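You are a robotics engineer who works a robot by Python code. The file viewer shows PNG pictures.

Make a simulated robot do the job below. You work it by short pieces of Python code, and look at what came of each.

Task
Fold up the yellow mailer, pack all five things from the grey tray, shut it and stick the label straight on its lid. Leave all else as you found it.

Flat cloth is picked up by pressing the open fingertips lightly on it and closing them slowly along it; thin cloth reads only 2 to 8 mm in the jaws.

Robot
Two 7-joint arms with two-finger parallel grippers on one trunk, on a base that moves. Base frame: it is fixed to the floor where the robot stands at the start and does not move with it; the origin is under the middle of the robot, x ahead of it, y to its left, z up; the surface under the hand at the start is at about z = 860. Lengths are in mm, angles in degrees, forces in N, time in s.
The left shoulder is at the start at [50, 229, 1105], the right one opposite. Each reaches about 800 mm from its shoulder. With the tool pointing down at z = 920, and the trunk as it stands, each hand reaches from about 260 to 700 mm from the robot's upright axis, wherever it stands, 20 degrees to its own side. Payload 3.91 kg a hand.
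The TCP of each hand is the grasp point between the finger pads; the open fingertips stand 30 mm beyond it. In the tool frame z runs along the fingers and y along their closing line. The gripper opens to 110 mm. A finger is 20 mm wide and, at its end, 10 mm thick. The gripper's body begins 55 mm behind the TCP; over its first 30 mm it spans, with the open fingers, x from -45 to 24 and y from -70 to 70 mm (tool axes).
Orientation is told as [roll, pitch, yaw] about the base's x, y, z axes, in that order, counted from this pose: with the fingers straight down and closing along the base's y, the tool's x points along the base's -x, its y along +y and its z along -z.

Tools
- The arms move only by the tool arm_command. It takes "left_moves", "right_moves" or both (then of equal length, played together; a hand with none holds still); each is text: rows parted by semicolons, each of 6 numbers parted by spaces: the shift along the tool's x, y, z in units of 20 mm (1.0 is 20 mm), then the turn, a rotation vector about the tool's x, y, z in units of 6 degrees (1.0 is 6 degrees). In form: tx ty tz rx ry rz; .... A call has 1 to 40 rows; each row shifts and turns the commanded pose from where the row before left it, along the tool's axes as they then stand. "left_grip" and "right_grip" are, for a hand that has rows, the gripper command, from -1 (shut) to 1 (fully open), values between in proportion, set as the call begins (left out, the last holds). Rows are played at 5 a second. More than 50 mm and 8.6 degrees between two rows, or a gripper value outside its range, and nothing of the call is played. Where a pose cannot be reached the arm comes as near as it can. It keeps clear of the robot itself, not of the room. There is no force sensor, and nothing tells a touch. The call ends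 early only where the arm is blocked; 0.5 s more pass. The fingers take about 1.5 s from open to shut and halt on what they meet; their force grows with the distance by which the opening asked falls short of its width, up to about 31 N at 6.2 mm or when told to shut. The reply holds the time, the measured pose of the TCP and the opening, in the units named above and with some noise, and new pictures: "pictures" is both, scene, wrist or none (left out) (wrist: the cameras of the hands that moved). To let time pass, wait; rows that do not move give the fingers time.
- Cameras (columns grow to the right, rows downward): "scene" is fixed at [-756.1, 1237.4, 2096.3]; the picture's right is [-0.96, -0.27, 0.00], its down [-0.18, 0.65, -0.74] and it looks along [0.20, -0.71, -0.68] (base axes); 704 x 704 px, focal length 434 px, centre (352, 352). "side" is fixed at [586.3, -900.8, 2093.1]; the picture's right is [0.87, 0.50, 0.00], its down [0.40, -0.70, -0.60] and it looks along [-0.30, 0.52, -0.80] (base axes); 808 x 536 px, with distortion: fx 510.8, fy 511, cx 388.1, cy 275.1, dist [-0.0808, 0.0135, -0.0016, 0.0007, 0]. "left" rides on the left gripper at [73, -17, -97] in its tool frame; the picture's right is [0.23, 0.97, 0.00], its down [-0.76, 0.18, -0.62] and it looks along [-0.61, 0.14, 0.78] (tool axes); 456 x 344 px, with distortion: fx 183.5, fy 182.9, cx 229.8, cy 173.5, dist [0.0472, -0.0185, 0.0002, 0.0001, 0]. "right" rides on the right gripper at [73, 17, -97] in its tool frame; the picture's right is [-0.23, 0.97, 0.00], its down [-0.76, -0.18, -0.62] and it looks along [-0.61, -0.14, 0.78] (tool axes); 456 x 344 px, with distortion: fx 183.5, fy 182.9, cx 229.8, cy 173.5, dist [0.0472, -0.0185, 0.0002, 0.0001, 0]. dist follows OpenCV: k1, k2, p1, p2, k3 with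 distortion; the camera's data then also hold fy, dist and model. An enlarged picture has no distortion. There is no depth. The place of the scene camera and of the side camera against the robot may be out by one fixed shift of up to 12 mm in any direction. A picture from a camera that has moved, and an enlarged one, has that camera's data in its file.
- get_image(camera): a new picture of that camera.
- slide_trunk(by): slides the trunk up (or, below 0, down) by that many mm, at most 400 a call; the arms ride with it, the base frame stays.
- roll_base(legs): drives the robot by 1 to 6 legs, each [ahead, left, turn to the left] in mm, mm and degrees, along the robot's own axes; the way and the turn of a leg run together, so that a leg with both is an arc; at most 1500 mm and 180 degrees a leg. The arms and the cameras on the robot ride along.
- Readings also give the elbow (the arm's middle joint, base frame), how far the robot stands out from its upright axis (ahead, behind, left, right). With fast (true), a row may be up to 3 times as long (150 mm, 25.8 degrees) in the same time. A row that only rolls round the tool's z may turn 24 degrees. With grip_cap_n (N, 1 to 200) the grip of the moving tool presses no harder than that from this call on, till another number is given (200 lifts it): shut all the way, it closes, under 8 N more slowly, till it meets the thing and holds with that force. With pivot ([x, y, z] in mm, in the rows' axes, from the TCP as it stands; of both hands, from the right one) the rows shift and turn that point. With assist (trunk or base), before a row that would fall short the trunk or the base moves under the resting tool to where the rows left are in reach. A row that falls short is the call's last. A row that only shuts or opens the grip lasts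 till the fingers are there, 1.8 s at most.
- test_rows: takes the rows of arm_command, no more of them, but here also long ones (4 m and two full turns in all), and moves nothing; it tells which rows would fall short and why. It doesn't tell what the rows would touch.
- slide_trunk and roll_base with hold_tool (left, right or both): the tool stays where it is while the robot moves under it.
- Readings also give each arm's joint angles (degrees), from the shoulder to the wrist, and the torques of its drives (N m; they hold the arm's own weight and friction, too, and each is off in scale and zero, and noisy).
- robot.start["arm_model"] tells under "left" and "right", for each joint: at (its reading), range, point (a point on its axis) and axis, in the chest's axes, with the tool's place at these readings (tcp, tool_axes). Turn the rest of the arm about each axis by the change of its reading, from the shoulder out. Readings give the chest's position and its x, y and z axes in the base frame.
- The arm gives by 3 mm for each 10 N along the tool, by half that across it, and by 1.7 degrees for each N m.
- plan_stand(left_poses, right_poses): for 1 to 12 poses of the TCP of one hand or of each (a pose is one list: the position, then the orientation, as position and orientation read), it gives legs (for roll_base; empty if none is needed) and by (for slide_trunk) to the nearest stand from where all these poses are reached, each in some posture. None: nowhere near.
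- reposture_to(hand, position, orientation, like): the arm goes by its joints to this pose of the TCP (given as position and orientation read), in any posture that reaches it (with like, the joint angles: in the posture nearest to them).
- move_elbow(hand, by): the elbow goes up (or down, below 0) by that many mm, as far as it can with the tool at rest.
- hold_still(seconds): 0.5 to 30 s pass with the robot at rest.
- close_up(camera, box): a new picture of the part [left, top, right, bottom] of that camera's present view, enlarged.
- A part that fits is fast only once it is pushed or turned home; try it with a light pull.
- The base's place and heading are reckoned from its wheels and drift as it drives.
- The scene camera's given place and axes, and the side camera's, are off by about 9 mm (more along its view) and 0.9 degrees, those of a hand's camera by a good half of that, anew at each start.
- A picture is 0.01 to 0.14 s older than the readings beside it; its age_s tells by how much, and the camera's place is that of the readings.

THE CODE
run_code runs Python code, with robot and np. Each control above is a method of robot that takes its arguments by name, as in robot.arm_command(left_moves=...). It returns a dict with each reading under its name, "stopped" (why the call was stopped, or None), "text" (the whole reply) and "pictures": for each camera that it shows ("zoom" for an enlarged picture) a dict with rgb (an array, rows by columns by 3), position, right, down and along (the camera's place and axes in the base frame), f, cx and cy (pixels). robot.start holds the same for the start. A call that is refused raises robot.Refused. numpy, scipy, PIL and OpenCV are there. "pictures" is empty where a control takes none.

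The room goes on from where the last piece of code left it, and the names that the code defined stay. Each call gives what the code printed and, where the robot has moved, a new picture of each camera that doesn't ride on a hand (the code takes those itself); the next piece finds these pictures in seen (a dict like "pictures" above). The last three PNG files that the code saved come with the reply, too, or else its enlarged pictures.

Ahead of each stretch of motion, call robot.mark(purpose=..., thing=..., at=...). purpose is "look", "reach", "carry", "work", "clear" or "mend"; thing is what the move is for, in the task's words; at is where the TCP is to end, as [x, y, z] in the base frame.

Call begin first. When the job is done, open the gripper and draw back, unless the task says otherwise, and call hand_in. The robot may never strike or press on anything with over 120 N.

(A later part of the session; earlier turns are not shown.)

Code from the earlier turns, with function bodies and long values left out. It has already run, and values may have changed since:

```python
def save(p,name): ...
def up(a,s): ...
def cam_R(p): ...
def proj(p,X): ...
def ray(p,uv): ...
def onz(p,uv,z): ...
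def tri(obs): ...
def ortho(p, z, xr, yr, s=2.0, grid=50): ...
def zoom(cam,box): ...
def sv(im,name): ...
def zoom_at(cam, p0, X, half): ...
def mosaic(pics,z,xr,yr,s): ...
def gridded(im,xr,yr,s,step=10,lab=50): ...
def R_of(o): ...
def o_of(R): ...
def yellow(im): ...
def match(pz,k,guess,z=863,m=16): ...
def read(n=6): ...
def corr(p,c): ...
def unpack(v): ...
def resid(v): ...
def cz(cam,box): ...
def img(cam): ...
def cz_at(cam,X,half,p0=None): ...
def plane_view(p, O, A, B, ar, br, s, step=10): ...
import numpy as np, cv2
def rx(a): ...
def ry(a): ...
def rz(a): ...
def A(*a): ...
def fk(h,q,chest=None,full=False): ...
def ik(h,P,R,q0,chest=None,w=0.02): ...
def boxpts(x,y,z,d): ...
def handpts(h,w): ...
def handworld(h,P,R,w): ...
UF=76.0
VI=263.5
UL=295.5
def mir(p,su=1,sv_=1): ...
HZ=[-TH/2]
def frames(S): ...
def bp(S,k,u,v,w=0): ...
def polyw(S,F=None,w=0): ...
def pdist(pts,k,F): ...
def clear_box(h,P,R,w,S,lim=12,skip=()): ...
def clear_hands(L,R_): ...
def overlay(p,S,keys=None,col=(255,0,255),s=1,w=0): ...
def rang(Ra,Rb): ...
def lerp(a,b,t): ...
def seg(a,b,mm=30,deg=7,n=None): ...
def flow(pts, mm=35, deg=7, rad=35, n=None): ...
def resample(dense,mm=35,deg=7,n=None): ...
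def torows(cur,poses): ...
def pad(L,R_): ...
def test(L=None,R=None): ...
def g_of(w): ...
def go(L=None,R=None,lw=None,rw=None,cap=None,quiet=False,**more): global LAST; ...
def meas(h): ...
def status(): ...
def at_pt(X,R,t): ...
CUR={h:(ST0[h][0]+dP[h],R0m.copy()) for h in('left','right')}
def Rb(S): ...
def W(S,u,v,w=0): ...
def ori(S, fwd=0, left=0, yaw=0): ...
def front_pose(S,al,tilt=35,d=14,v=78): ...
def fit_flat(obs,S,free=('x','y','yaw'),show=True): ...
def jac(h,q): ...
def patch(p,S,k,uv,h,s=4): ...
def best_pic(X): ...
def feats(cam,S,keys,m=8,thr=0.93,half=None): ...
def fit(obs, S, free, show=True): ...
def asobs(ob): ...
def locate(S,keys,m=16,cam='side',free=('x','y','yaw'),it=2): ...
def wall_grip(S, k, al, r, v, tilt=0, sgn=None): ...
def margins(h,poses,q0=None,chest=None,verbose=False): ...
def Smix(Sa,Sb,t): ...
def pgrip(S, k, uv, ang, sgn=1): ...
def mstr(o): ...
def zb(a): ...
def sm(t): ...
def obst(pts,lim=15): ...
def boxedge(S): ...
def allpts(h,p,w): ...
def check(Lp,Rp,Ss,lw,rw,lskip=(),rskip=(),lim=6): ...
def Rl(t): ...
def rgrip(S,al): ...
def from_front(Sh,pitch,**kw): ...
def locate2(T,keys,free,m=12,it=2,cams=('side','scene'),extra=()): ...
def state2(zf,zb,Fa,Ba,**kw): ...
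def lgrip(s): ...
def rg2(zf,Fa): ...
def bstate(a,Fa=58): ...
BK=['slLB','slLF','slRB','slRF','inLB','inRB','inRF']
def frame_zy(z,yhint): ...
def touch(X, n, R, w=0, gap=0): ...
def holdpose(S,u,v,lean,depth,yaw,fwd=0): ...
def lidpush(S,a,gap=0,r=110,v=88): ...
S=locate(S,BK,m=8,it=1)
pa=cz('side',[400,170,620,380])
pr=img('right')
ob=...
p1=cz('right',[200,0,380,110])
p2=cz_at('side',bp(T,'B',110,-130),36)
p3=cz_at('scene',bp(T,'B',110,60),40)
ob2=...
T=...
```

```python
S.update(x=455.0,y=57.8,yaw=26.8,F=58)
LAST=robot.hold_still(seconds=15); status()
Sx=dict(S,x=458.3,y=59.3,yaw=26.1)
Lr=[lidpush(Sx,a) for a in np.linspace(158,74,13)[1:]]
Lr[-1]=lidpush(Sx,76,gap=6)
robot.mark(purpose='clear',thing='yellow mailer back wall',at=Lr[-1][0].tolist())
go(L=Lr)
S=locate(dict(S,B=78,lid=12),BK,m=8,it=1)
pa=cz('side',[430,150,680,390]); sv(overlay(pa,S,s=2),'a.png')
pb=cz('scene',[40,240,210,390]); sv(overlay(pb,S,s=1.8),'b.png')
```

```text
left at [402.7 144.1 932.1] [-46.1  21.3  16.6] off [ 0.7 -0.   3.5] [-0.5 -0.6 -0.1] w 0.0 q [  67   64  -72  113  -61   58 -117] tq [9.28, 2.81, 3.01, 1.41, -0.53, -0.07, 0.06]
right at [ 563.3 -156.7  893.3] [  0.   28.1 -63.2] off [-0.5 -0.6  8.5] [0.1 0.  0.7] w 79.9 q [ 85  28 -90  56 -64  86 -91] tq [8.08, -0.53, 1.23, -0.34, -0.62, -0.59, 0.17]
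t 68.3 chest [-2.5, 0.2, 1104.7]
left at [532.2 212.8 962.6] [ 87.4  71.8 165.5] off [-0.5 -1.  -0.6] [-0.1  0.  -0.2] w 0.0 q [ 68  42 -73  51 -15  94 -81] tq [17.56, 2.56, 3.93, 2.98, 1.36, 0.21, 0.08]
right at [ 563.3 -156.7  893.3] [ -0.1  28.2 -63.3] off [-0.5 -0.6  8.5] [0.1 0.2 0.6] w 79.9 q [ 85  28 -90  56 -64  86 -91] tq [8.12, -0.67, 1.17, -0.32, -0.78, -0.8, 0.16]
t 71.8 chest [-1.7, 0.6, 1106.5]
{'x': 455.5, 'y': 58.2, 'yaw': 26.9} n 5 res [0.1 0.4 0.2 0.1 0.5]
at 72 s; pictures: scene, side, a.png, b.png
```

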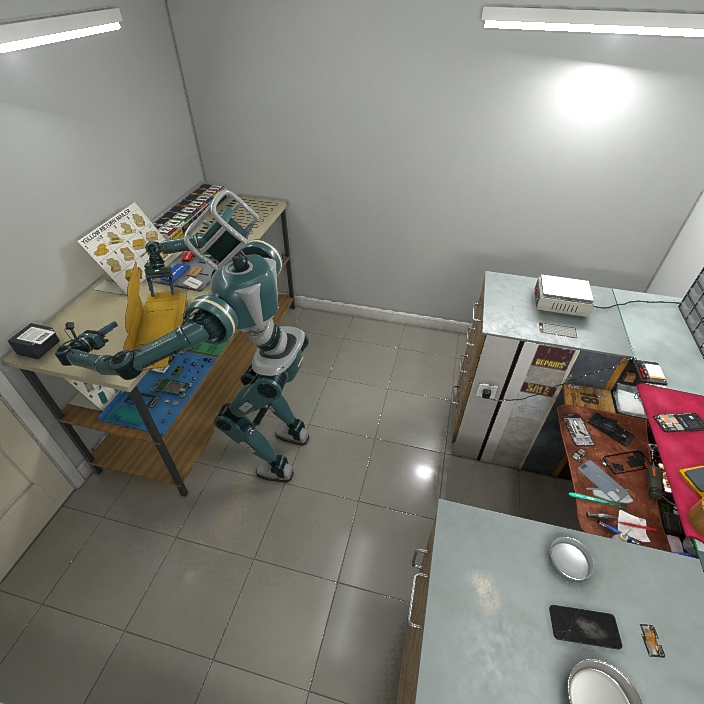

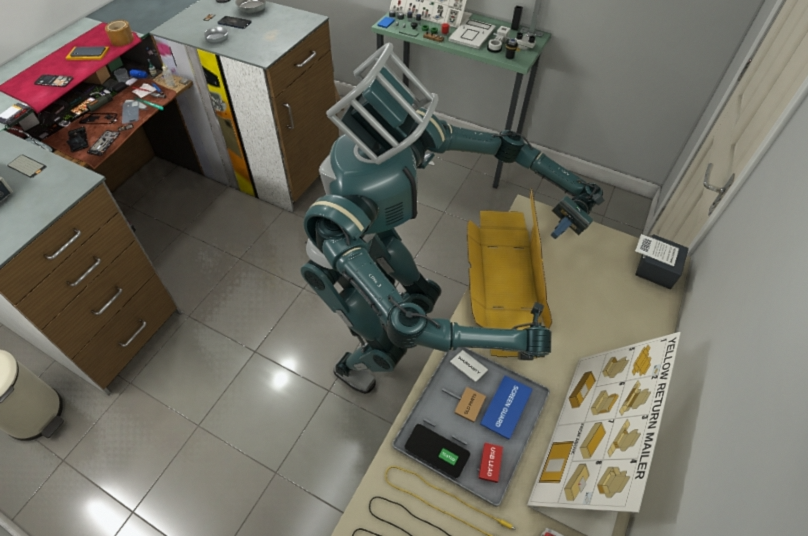

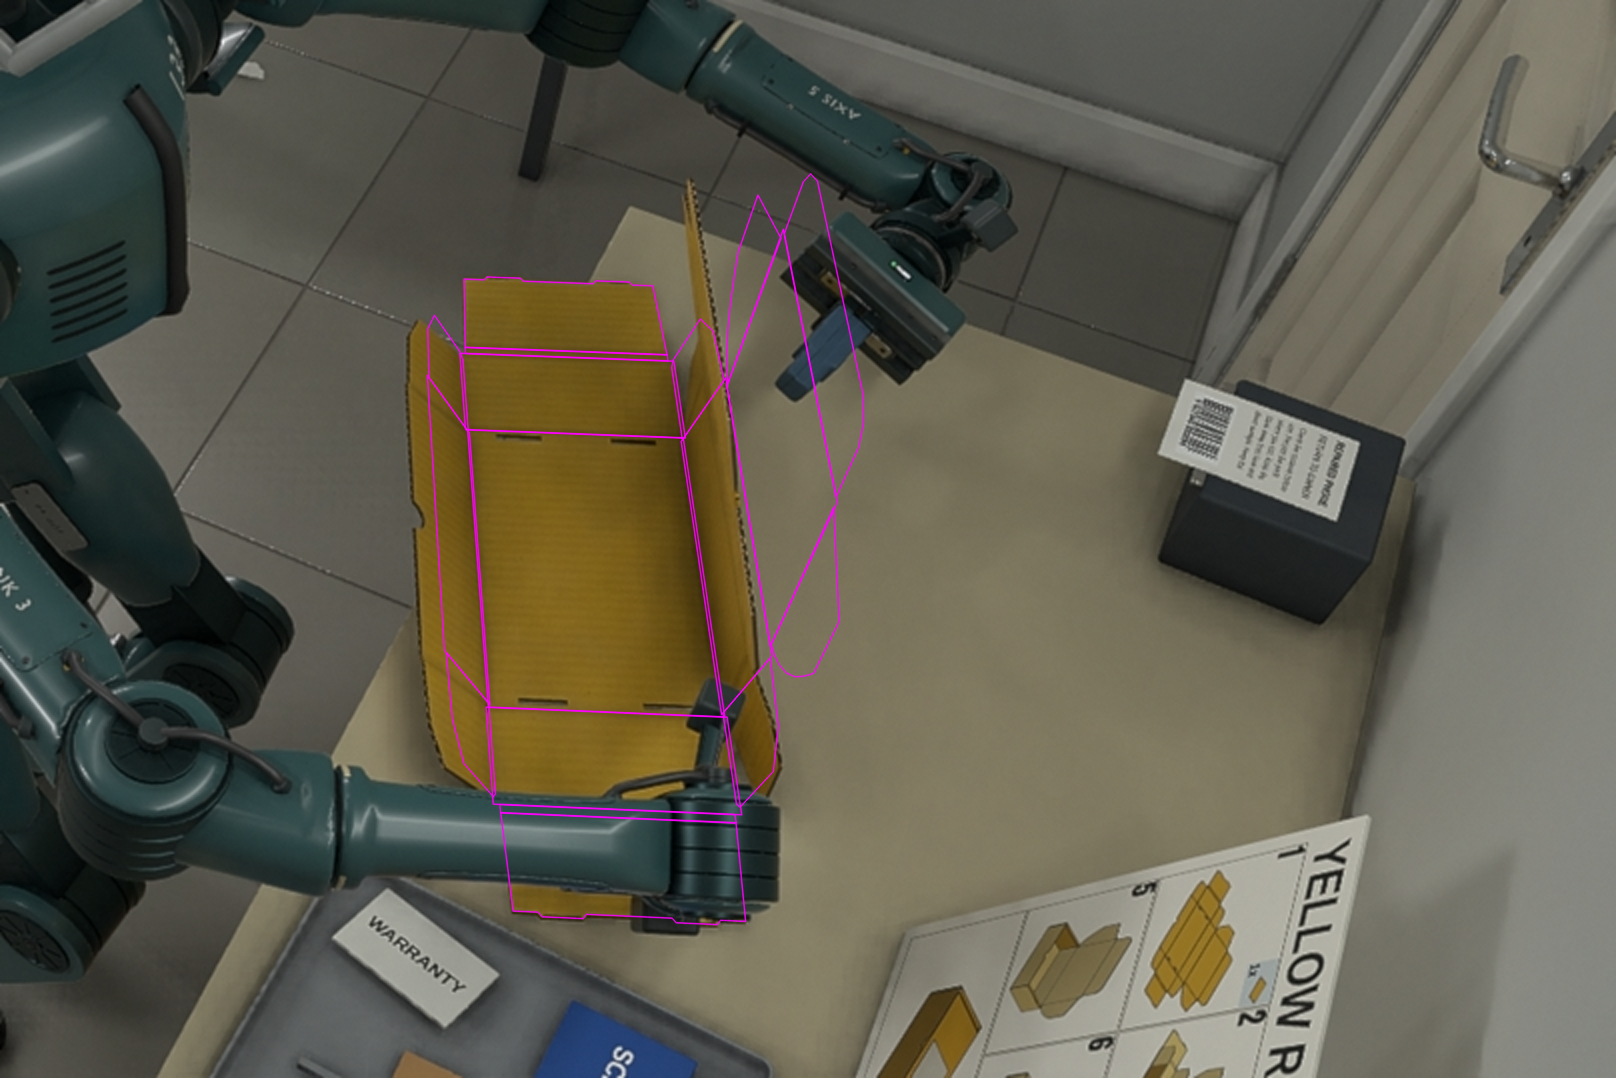

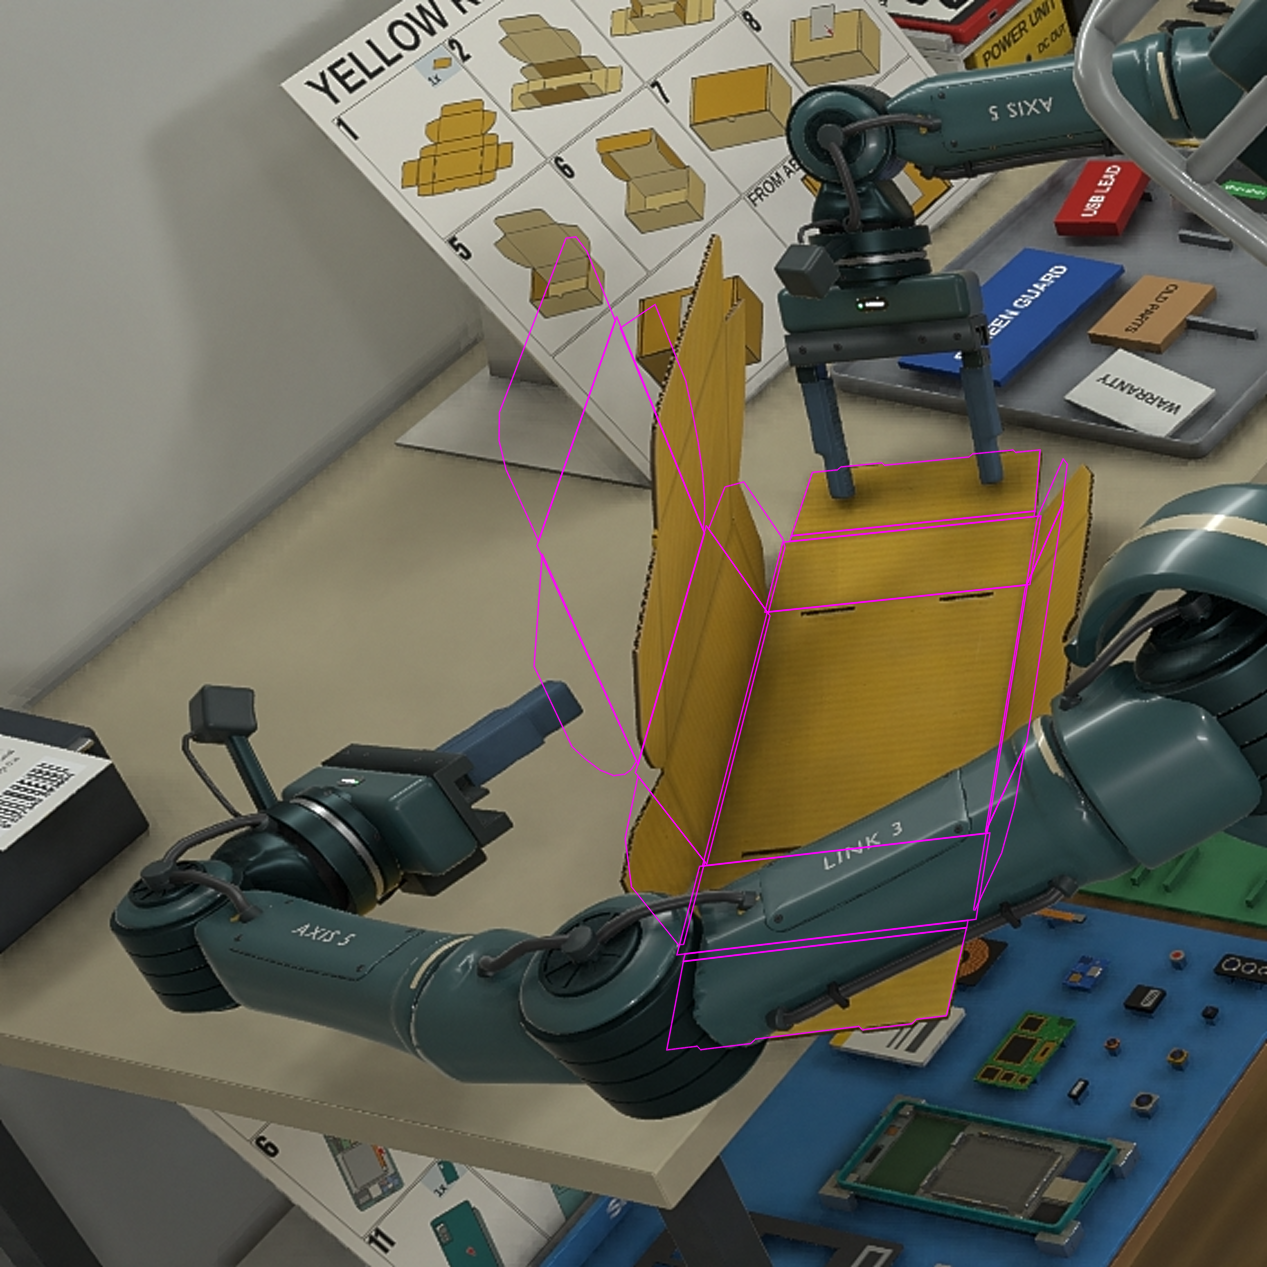

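```python
ob=[(pa,'eFR',(-127,-186.2,0),A(443,770)/2),(pa,'eFL',(-127,186.2,0),A(418,321)/2),(pa,'F',(-147,-10.5,0),A(416,528)/2),(pa,'F',(-147,10.5,0),A(414,506)/2),
(pa,'eBR',(127,-186.2,-1.5),A(780,768)/2),(pb,'eFR',(-127,-186.2,0),A(1087,467)/1.8),(pb,'dR',(265,-170,0),A(742,303)/1.8),(pb,'dL',(265,170,-1.5),A(634,652)/1.8),(pb,'B',(147,114.2,0),A(657,772)/1.8),(pb,'lid',(UL,108.5,-1.5),A(654,535)/1.8),(pb,'eBL',(127,186.2,-1.5),A(623,884)/1.8),(pa,'lid',(UL,-108.5,-1.5),A(737,496)/2)]
S=fit(ob,dict(S,B=85,lid=20,F=44,eBR=-8,eBL=-8),('B','lid','F','eBR','eBL'))
sv(overlay(pa,S,s=1.6),'a.png'); sv(overlay(pb,S,s=1.6),'b.png')
```

```text
{'B': 88.0, 'lid': 19.3, 'F': 43.6, 'eBR': -9.1, 'eBL': -9.3} n 12 res [1.7 1.  2.2 2.6 1.4 2.5 1.  5.8 2.5 4.3 1.3 5. ]
at 72 s; pictures: a.png, b.png
```

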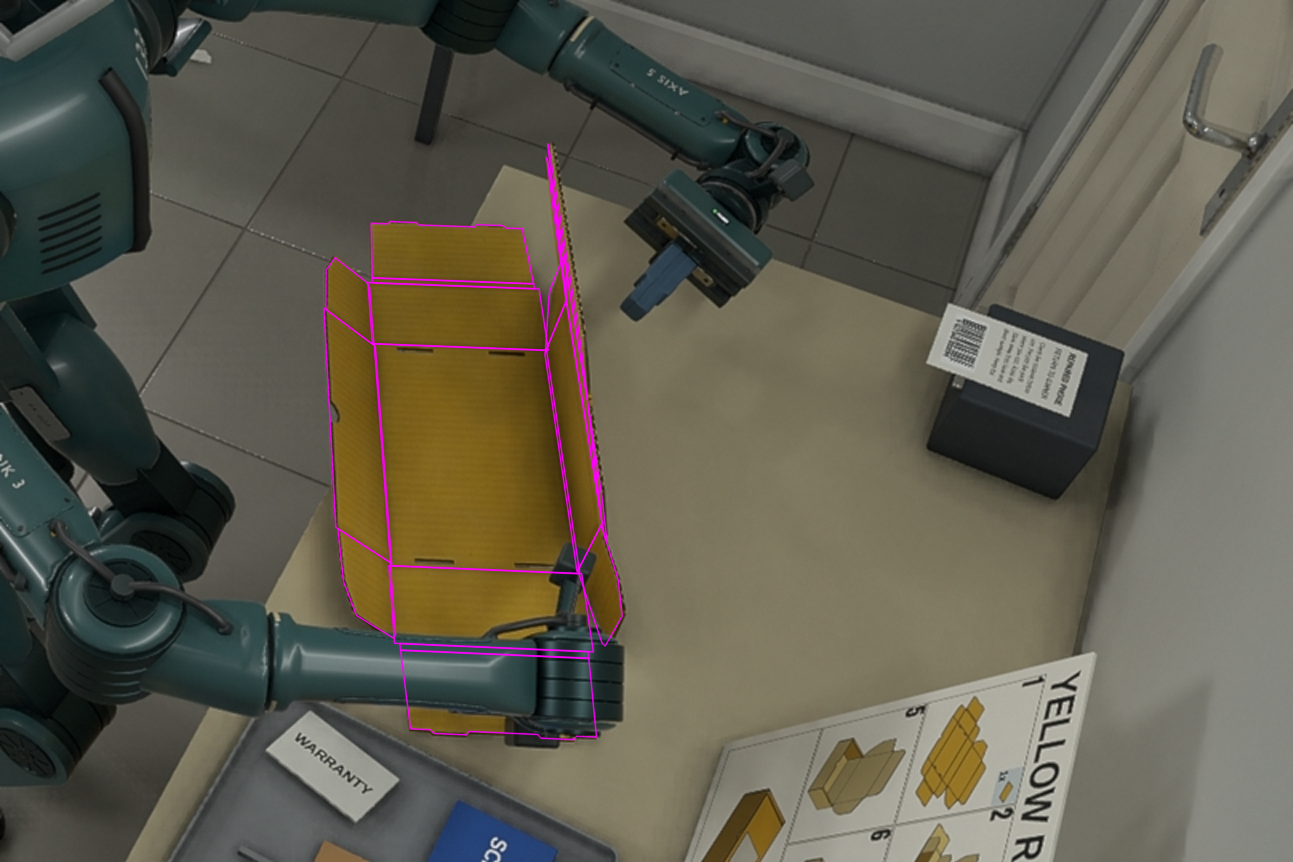

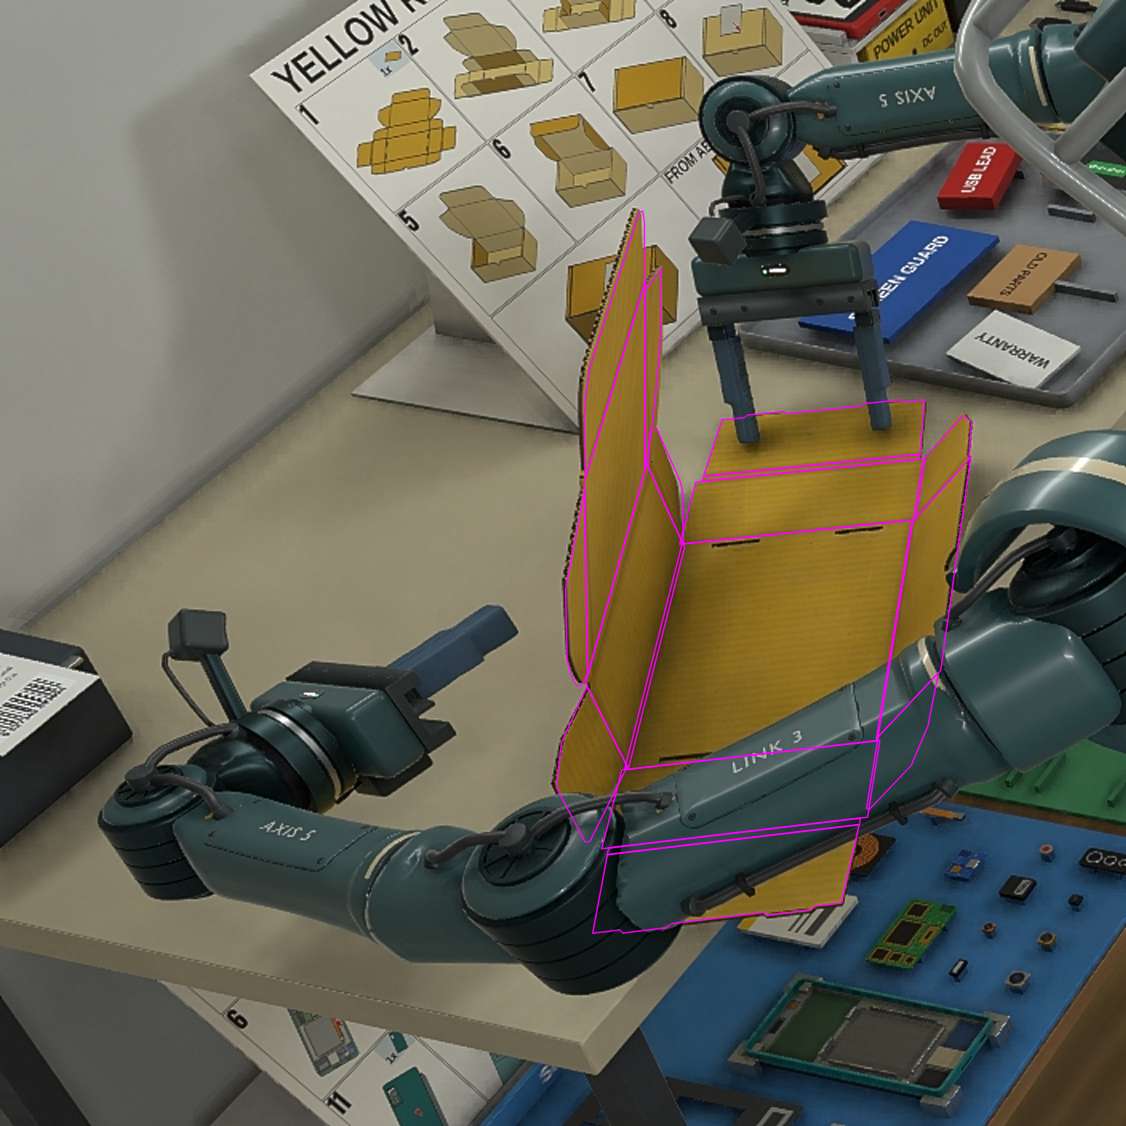

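```python
TH=3.0
def lidgrip(s,back=0): 
    p=pgrip(s,'lid',(238,96),-90,1); return (p[0]-p[1][:,2]*back,p[1])
g0=lidgrip(S); g1=lidgrip(S,88); l0=CUR['left']
m=lerp(l0,g1,0.45); m=(m[0]+Rb(S)@A(14,42,0),m[1])
Lp=flow([l0,m,g1,g0],mm=26,rad=25)
for i,l in enumerate(Lp): print(i,clear_box('left',*l,min(34,15*(i+1)),S,lim=8))
Ss=[dict(S,lid=a,B=88+2*min(1,i/3)) for i,a in enumerate(np.linspace(S['lid'],-40,9)[1:])]; Lq=[lidgrip(s) for s in Ss]
check(Lq,None,Ss,3,80,lskip=('lid','dL'),rskip=('iR','table'))
r=test(Lp+Lq); sv(np.zeros((8,8,3)),'a.png')
if 'every row' in r['text']:
    robot.mark(purpose='reach',thing='yellow mailer lid',at=g0[0].tolist())
    hp=(CUR['right'][0]+A(0,0,-3),CUR['right'][1])
    go(L=Lp,R=[hp],lw=34,quiet=True)
    go(L=[g0],lw=0)
    sv(overlay(img('left'),S,s=2),'a.png')
```

```text
0 []
1 []
2 []
3 []
4 []
5 []
6 []
7 []
8 []
9 []
10 []
every row is in reach
left at [ 444.3  194.2 1019. ] [-90.1  72.9  26.9] off [0.  0.4 0.6] [-0.1  0.2  0.1] w 2.4 q [  48   79  -61  118    3   26 -124] tq [10.19, 6.23, 5.16, 2.32, 0.45, 0.41, -0.02]
right at [ 563.4 -156.8  893.3] [  0.1  28.2 -63.4] off [-0.4 -0.7 11.5] [0.2 0.  0.4] w 79.9 q [ 85  28 -90  56 -64  86 -91] tq [6.4, 0.13, 0.02, -0.64, -1.26, -0.85, 0.08]
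t 75.4 chest [-2.0, 0.7, 1106.5]
at 75 s; pictures: scene, side, a.png
```

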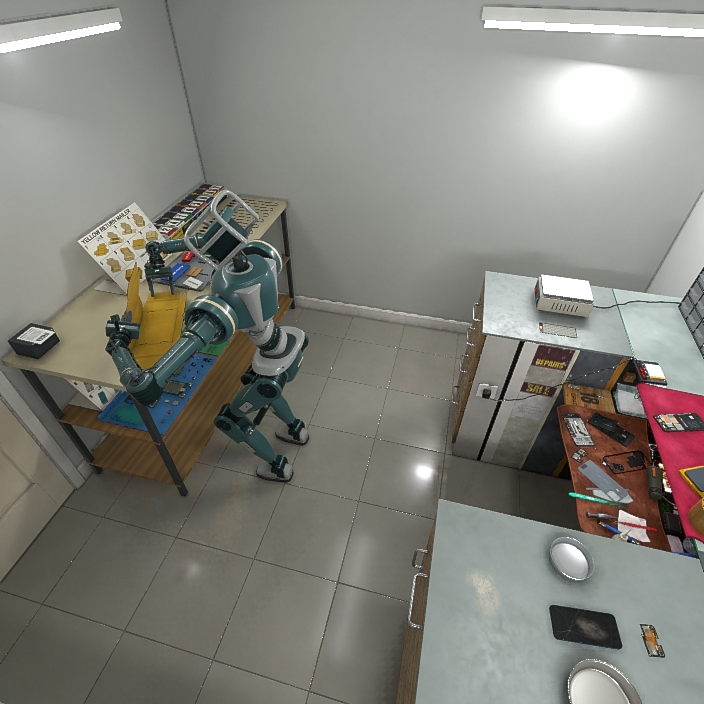

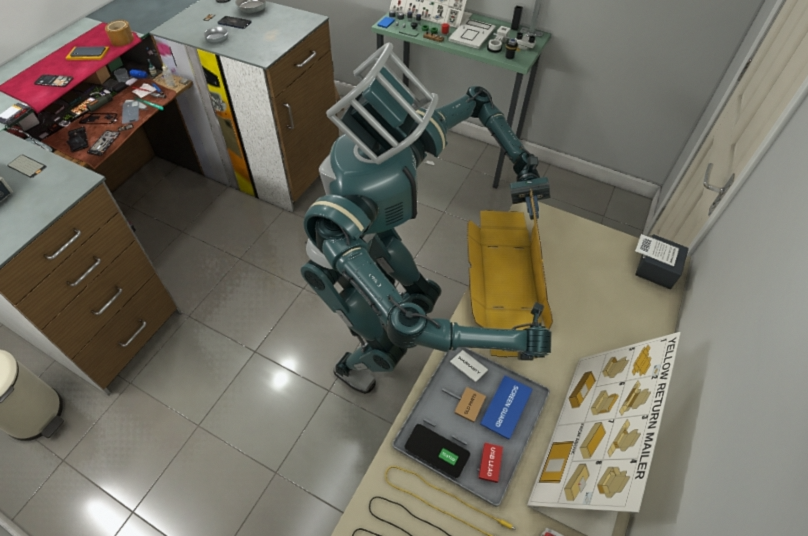

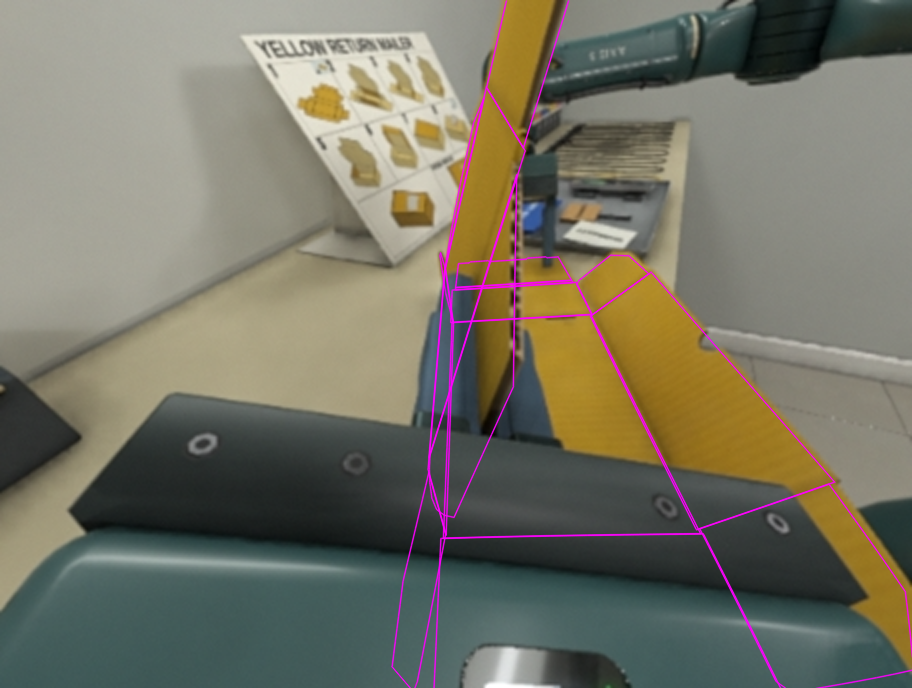

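```python
robot.mark(purpose='work',thing='yellow mailer lid',at=Lq[-1][0].tolist())
go(L=Lq)
LAST=robot.hold_still(seconds=6); status()
T=Ss[-1]
T=locate(T,BK,m=10,it=1)
pa=cz('side',[430,150,680,390]); sv(overlay(pa,T,s=1.6),'a.png')
```

```text
left at [ 520.5  234.7 1003.9] [  90.    51.1 -152.8] off [2.1 3.2 2.6] [ 0.5 -1.   0.3] w 2.8 q [ 64  70 -76  97   3  38 -67] tq [9.87, 3.1, 3.91, 5.16, 0.66, 1.04, 0.53]
right at [ 563.3 -156.7  893.3] [  0.   28.3 -63.1] off [-0.5 -0.6 11.5] [0.3 0.1 0.8] w 80.0 q [ 85  28 -90  56 -64  86 -91] tq [6.19, -0.81, 0.12, -1.04, -1.14, -0.93, 0.27]
t 77.5 chest [-2.4, -0.0, 1107.3]
left at [ 520.3  234.8 1003.7] [  90.    50.9 -152.7] off [1.9 3.3 2.4] [ 0.4 -0.8  0.4] w 2.2 q [ 64  71 -76  97   3  38 -67] tq [10.23, 2.58, 3.93, 4.63, 0.69, 1.25, 0.48]
right at [ 563.3 -156.7  893.3] [  0.   28.3 -63.1] off [-0.5 -0.6 11.5] [0.3 0.1 0.8] w 80.0 q [ 85  28 -90  56 -64  86 -91] tq [6.47, -0.37, 0.09, -0.78, -1.13, -0.98, 0.28]
t 83.5 chest [-2.4, -0.0, 1107.4]
{'x': 453.4, 'y': 57.5, 'yaw': 27.4} n 5 res [0.1 0.2 0.2 0.1 0.1]
at 83 s; pictures: scene, side, a.png
```

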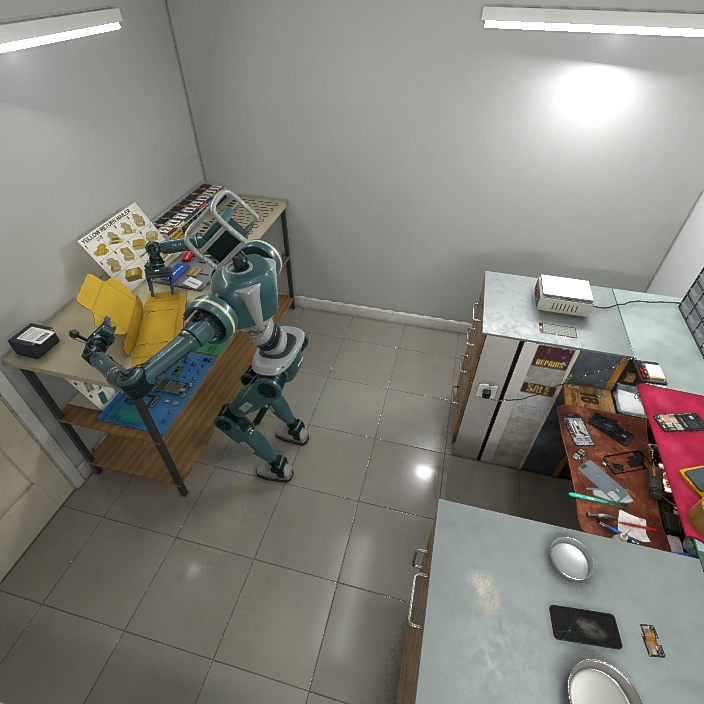

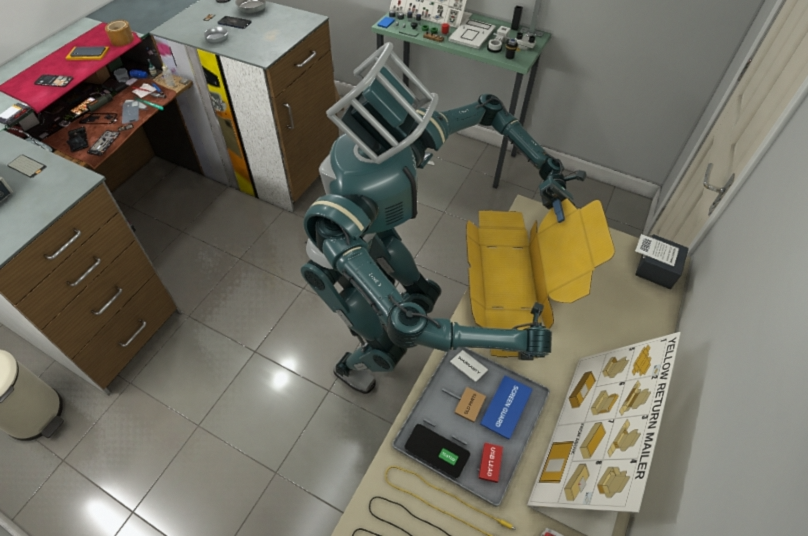

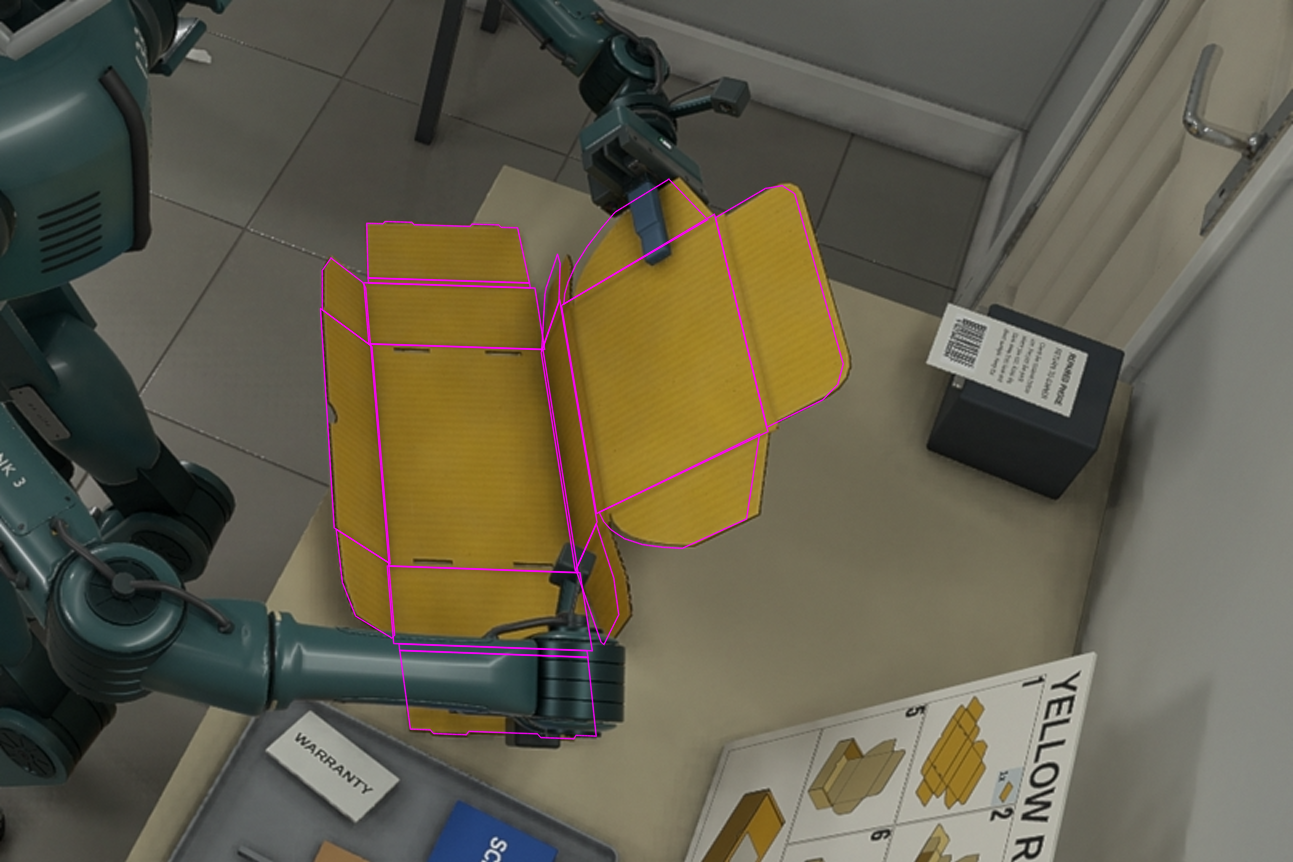

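```python
S.update(x=T['x'],y=T['y'],yaw=T['yaw'])
Sg=dict(S,x=455.5,y=58.2,yaw=26.9)
Lq=[lidgrip(dict(Sg,lid=a,B=b)) for a,b in zip(np.linspace(-40,-14,5)[1:],(90,91,91,91))]
def wallpush(S,al,tilt=16,lean=-18,v=30,d=12,gap=0):
    a=np.radians(al); R=ori(S,tilt,lean,90); e=A(-np.cos(a),0,np.sin(a)); n=A(-np.sin(a),0,-np.cos(a)); H=A(-UF,v,-1.5); n_w=Rb(S)@n
    if al<=90-tilt:
        K=W(S,*(H+71*e+1.5*n))+d*R[:,2]; sy=1 if (R[:,1]@Rb(S)[:,0])>0 else -1
        p=at_pt(K,R,(0,sy*9.5,30)); return (p[0]+n_w*gap,R)
    return touch(W(S,*(H+(71-d)*e+1.5*n)),n_w,R,gap=gap)
rel=Lq[-1]; out=(rel[0]-rel[1][:,2]*92,rel[1])
w0=wallpush(S,43.6); w0=(w0[0]+Rb(S)@A(-9,0,0),w0[1])
m=lerp(out,w0,0.55); m=(W(S,-120,150,135),m[1]); w1=(w0[0]+Rb(S)@A(-14,10,45),w0[1])
Lp=flow([out,m,w1,w0],mm=34,rad=45)
aa=np.linspace(44,143,15); Lw=[wallpush(S,a) for a in aa]
T=dict(S,B=86,lid=-12,F=43.6)
check(Lp,None,T,0,80,rskip=('iR','table'),lim=8)
for a,p in zip(aa,Lw): print(round(a),clear_box('left',*p,0,dict(T,F=a),lim=5),end='; ')
print(mstr(margins('left',Lp+Lw)))
r=test(Lq+seg(rel,out,n=3)+Lp+Lw)
```

```text
12 [('l', [('f-', 'F', 7.3)], [])]
44 [('f-', 'F', -0.6)]; 51 [('f-', 'F', -0.8)]; 58 [('f-', 'F', -1.0)]; 65 [('f-', 'F', -1.2)]; 72 [('f-', 'F', -1.4)]; 79 [('f-', 'F', -1.0)]; 86 [('f-', 'F', -1.1)]; 94 [('f-', 'F', -1.1)]; 101 [('f-', 'F', -1.1)]; 108 [('f-', 'F', -1.1)]; 115 [('f-', 'F', -1.1)]; 122 [('f-', 'F', -1.0)]; 129 [('f-', 'F', -1.0), ('f+', 'F', 4.9)]; 136 [('f-', 'F', -0.9), ('f+', 'F', 3.9)]; 143 [('f-', 'F', -0.8), ('f+', 'F', 2.9)]; 0/j4:28 0/j4:19 0/j4:11 0/j4:3 16/j4:1 41/j4:1 58/j4:1 61/j4:1 52/j4:1 35/j4:1 13/j4:1 0/j4:4 0/j4:6 0/j4:6 0/j4:7 0/j4:7 0/j4:8 0/j4:9 0/j4:8 0/j3:8 0/j3:8 0/j3:7 0/j3:6 0/j3:5 0/j3:4 0/j3:4 0/j3:3 0/j3:2 | [ 142.    6. -145.  127.  -96.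   26.   51.]
left hand would fall short: row 12, 13, 14, 15, 16, 17, 18, 19 (row 12: joint 4 at its end (1 is at the shoulder); short by 15.0 mm and 3.0 degrees; another posture of the arm reaches the last pose; with assist the robot looks for a place from which the rows are in reach)
at 83 s; pictures: scene, side
```

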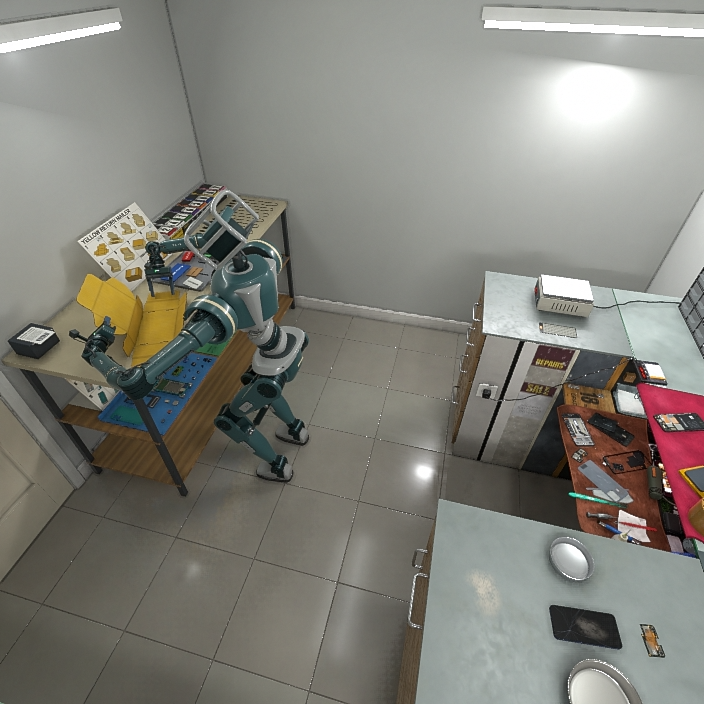

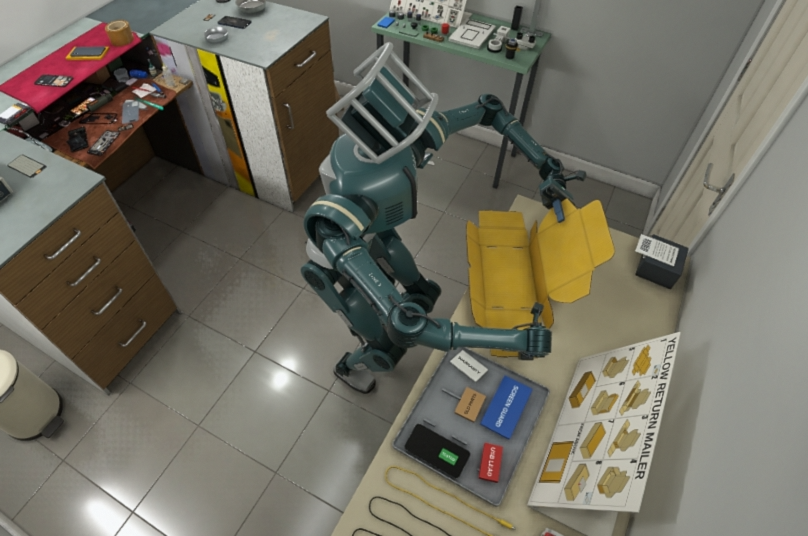

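```python
def wp(a,**k): return wallpush(S,a,tilt=16,lean=-10,v=24,**k)
w0=wp(43.6); w0=(w0[0]+Rb(S)@A(-9,0,0),w0[1]); w1=(w0[0]+Rb(S)@A(-6,4,45),w0[1])
m=lerp(out,w0,0.35); m=(W(S,20,215,150),m[1]); m2=(W(S,-55,80,125),ori(S,4,-14,90))
Lp=flow([out,m,m2,w1,w0],mm=34,rad=45)
Lw=[wp(a) for a in aa]
check(Lp,None,T,0,80,rskip=('iR','table'),lim=8)
print(mstr(margins('left',Lp+Lw)))
r=test(Lq+seg(rel,out,n=3)+Lp+Lw)
if 'every row' in r['text']:
    go(L=Lq)
    robot.mark(purpose='reach',thing='yellow mailer front wall',at=w0[0].tolist())
    go(L=[rel]+seg(rel,out,n=3),lw=36,quiet=True)
    go(L=Lp,lw=0)
    S=locate(T,BK,m=8,it=1)
    pa=cz('side',[430,150,680,390]); sv(overlay(pa,S,s=2),'a.png')
    pb=cz('scene',[40,240,210,390]); sv(overlay(pb,S,s=1.6),'b.png')
```

```text
15 [('l', [('f-', 'F', 7.7)], [])]
0/j4:31 0/j4:26 0/j4:20 0/j4:16 0/j4:12 0/j4:9 0/j4:8 0/j4:7 0/j4:8 0/j4:10 0/j4:12 0/j4:13 0/j4:12 0/j4:11 0/j6:11 0/j4:12 0/j4:13 0/j4:13 0/j4:14 0/j6:14 0/j6:15 0/j4:15 0/j6:16 0/j6:16 0/j6:17 0/j6:17 0/j6:18 0/j6:19 0/j6:19 0/j6:20 0/j6:21 | [  85.   29.  -85.  121. -111.   94.   30.]
every row is in reach
left at [ 483.5  213.4 1020.8] [  90.    76.9 -153.1] off [ 0.1 -0.3  0.5] [-0.   0.1  0. ] w 2.2 q [ 58  75 -69 108   1  32 -90] tq [9.86, 4.04, 5.21, 3.62, 0.71, 0.24, -0.08]
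right at [ 563.3 -156.7  893.3] [  0.1  28.3 -63. ] off [-0.5 -0.6 11.5] [0.3 0.1 0.8] w 80.0 q [ 85  28 -90  56 -64  86 -91] tq [6.53, -0.18, 0.46, -0.67, -1.04, -0.85, 0.24]
t 84.8 chest [-2.6, -0.0, 1107.4]
left at [305.4  10.4 922.3] [-16.2  10.  117.5] off [-1.2 -1.  -0.6] [ 0.1 -0.2  0.2] w 0.0 q [  89   16  -91  130 -110   97   53] tq [12.03, 0.58, 4.5, 1.33, -0.52, 0.08, -0.01]
right at [ 563.4 -156.7  893.3] [  0.1  28.3 -63.1] off [-0.4 -0.6 11.5] [0.3 0.1 0.7] w 80.0 q [ 84  28 -90  56 -64  86 -92] tq [6.31, -0.69, -0.05, -1.17, -1.18, -0.74, 0.19]
t 90.7 chest [-1.1, 0.7, 1112.1]
{'x': 453.9, 'y': 57.6, 'yaw': 27.3} n 5 res [0.3 0.3 0.1 0.3 0.1]
at 91 s; pictures: scene, side, a.png, b.png
```

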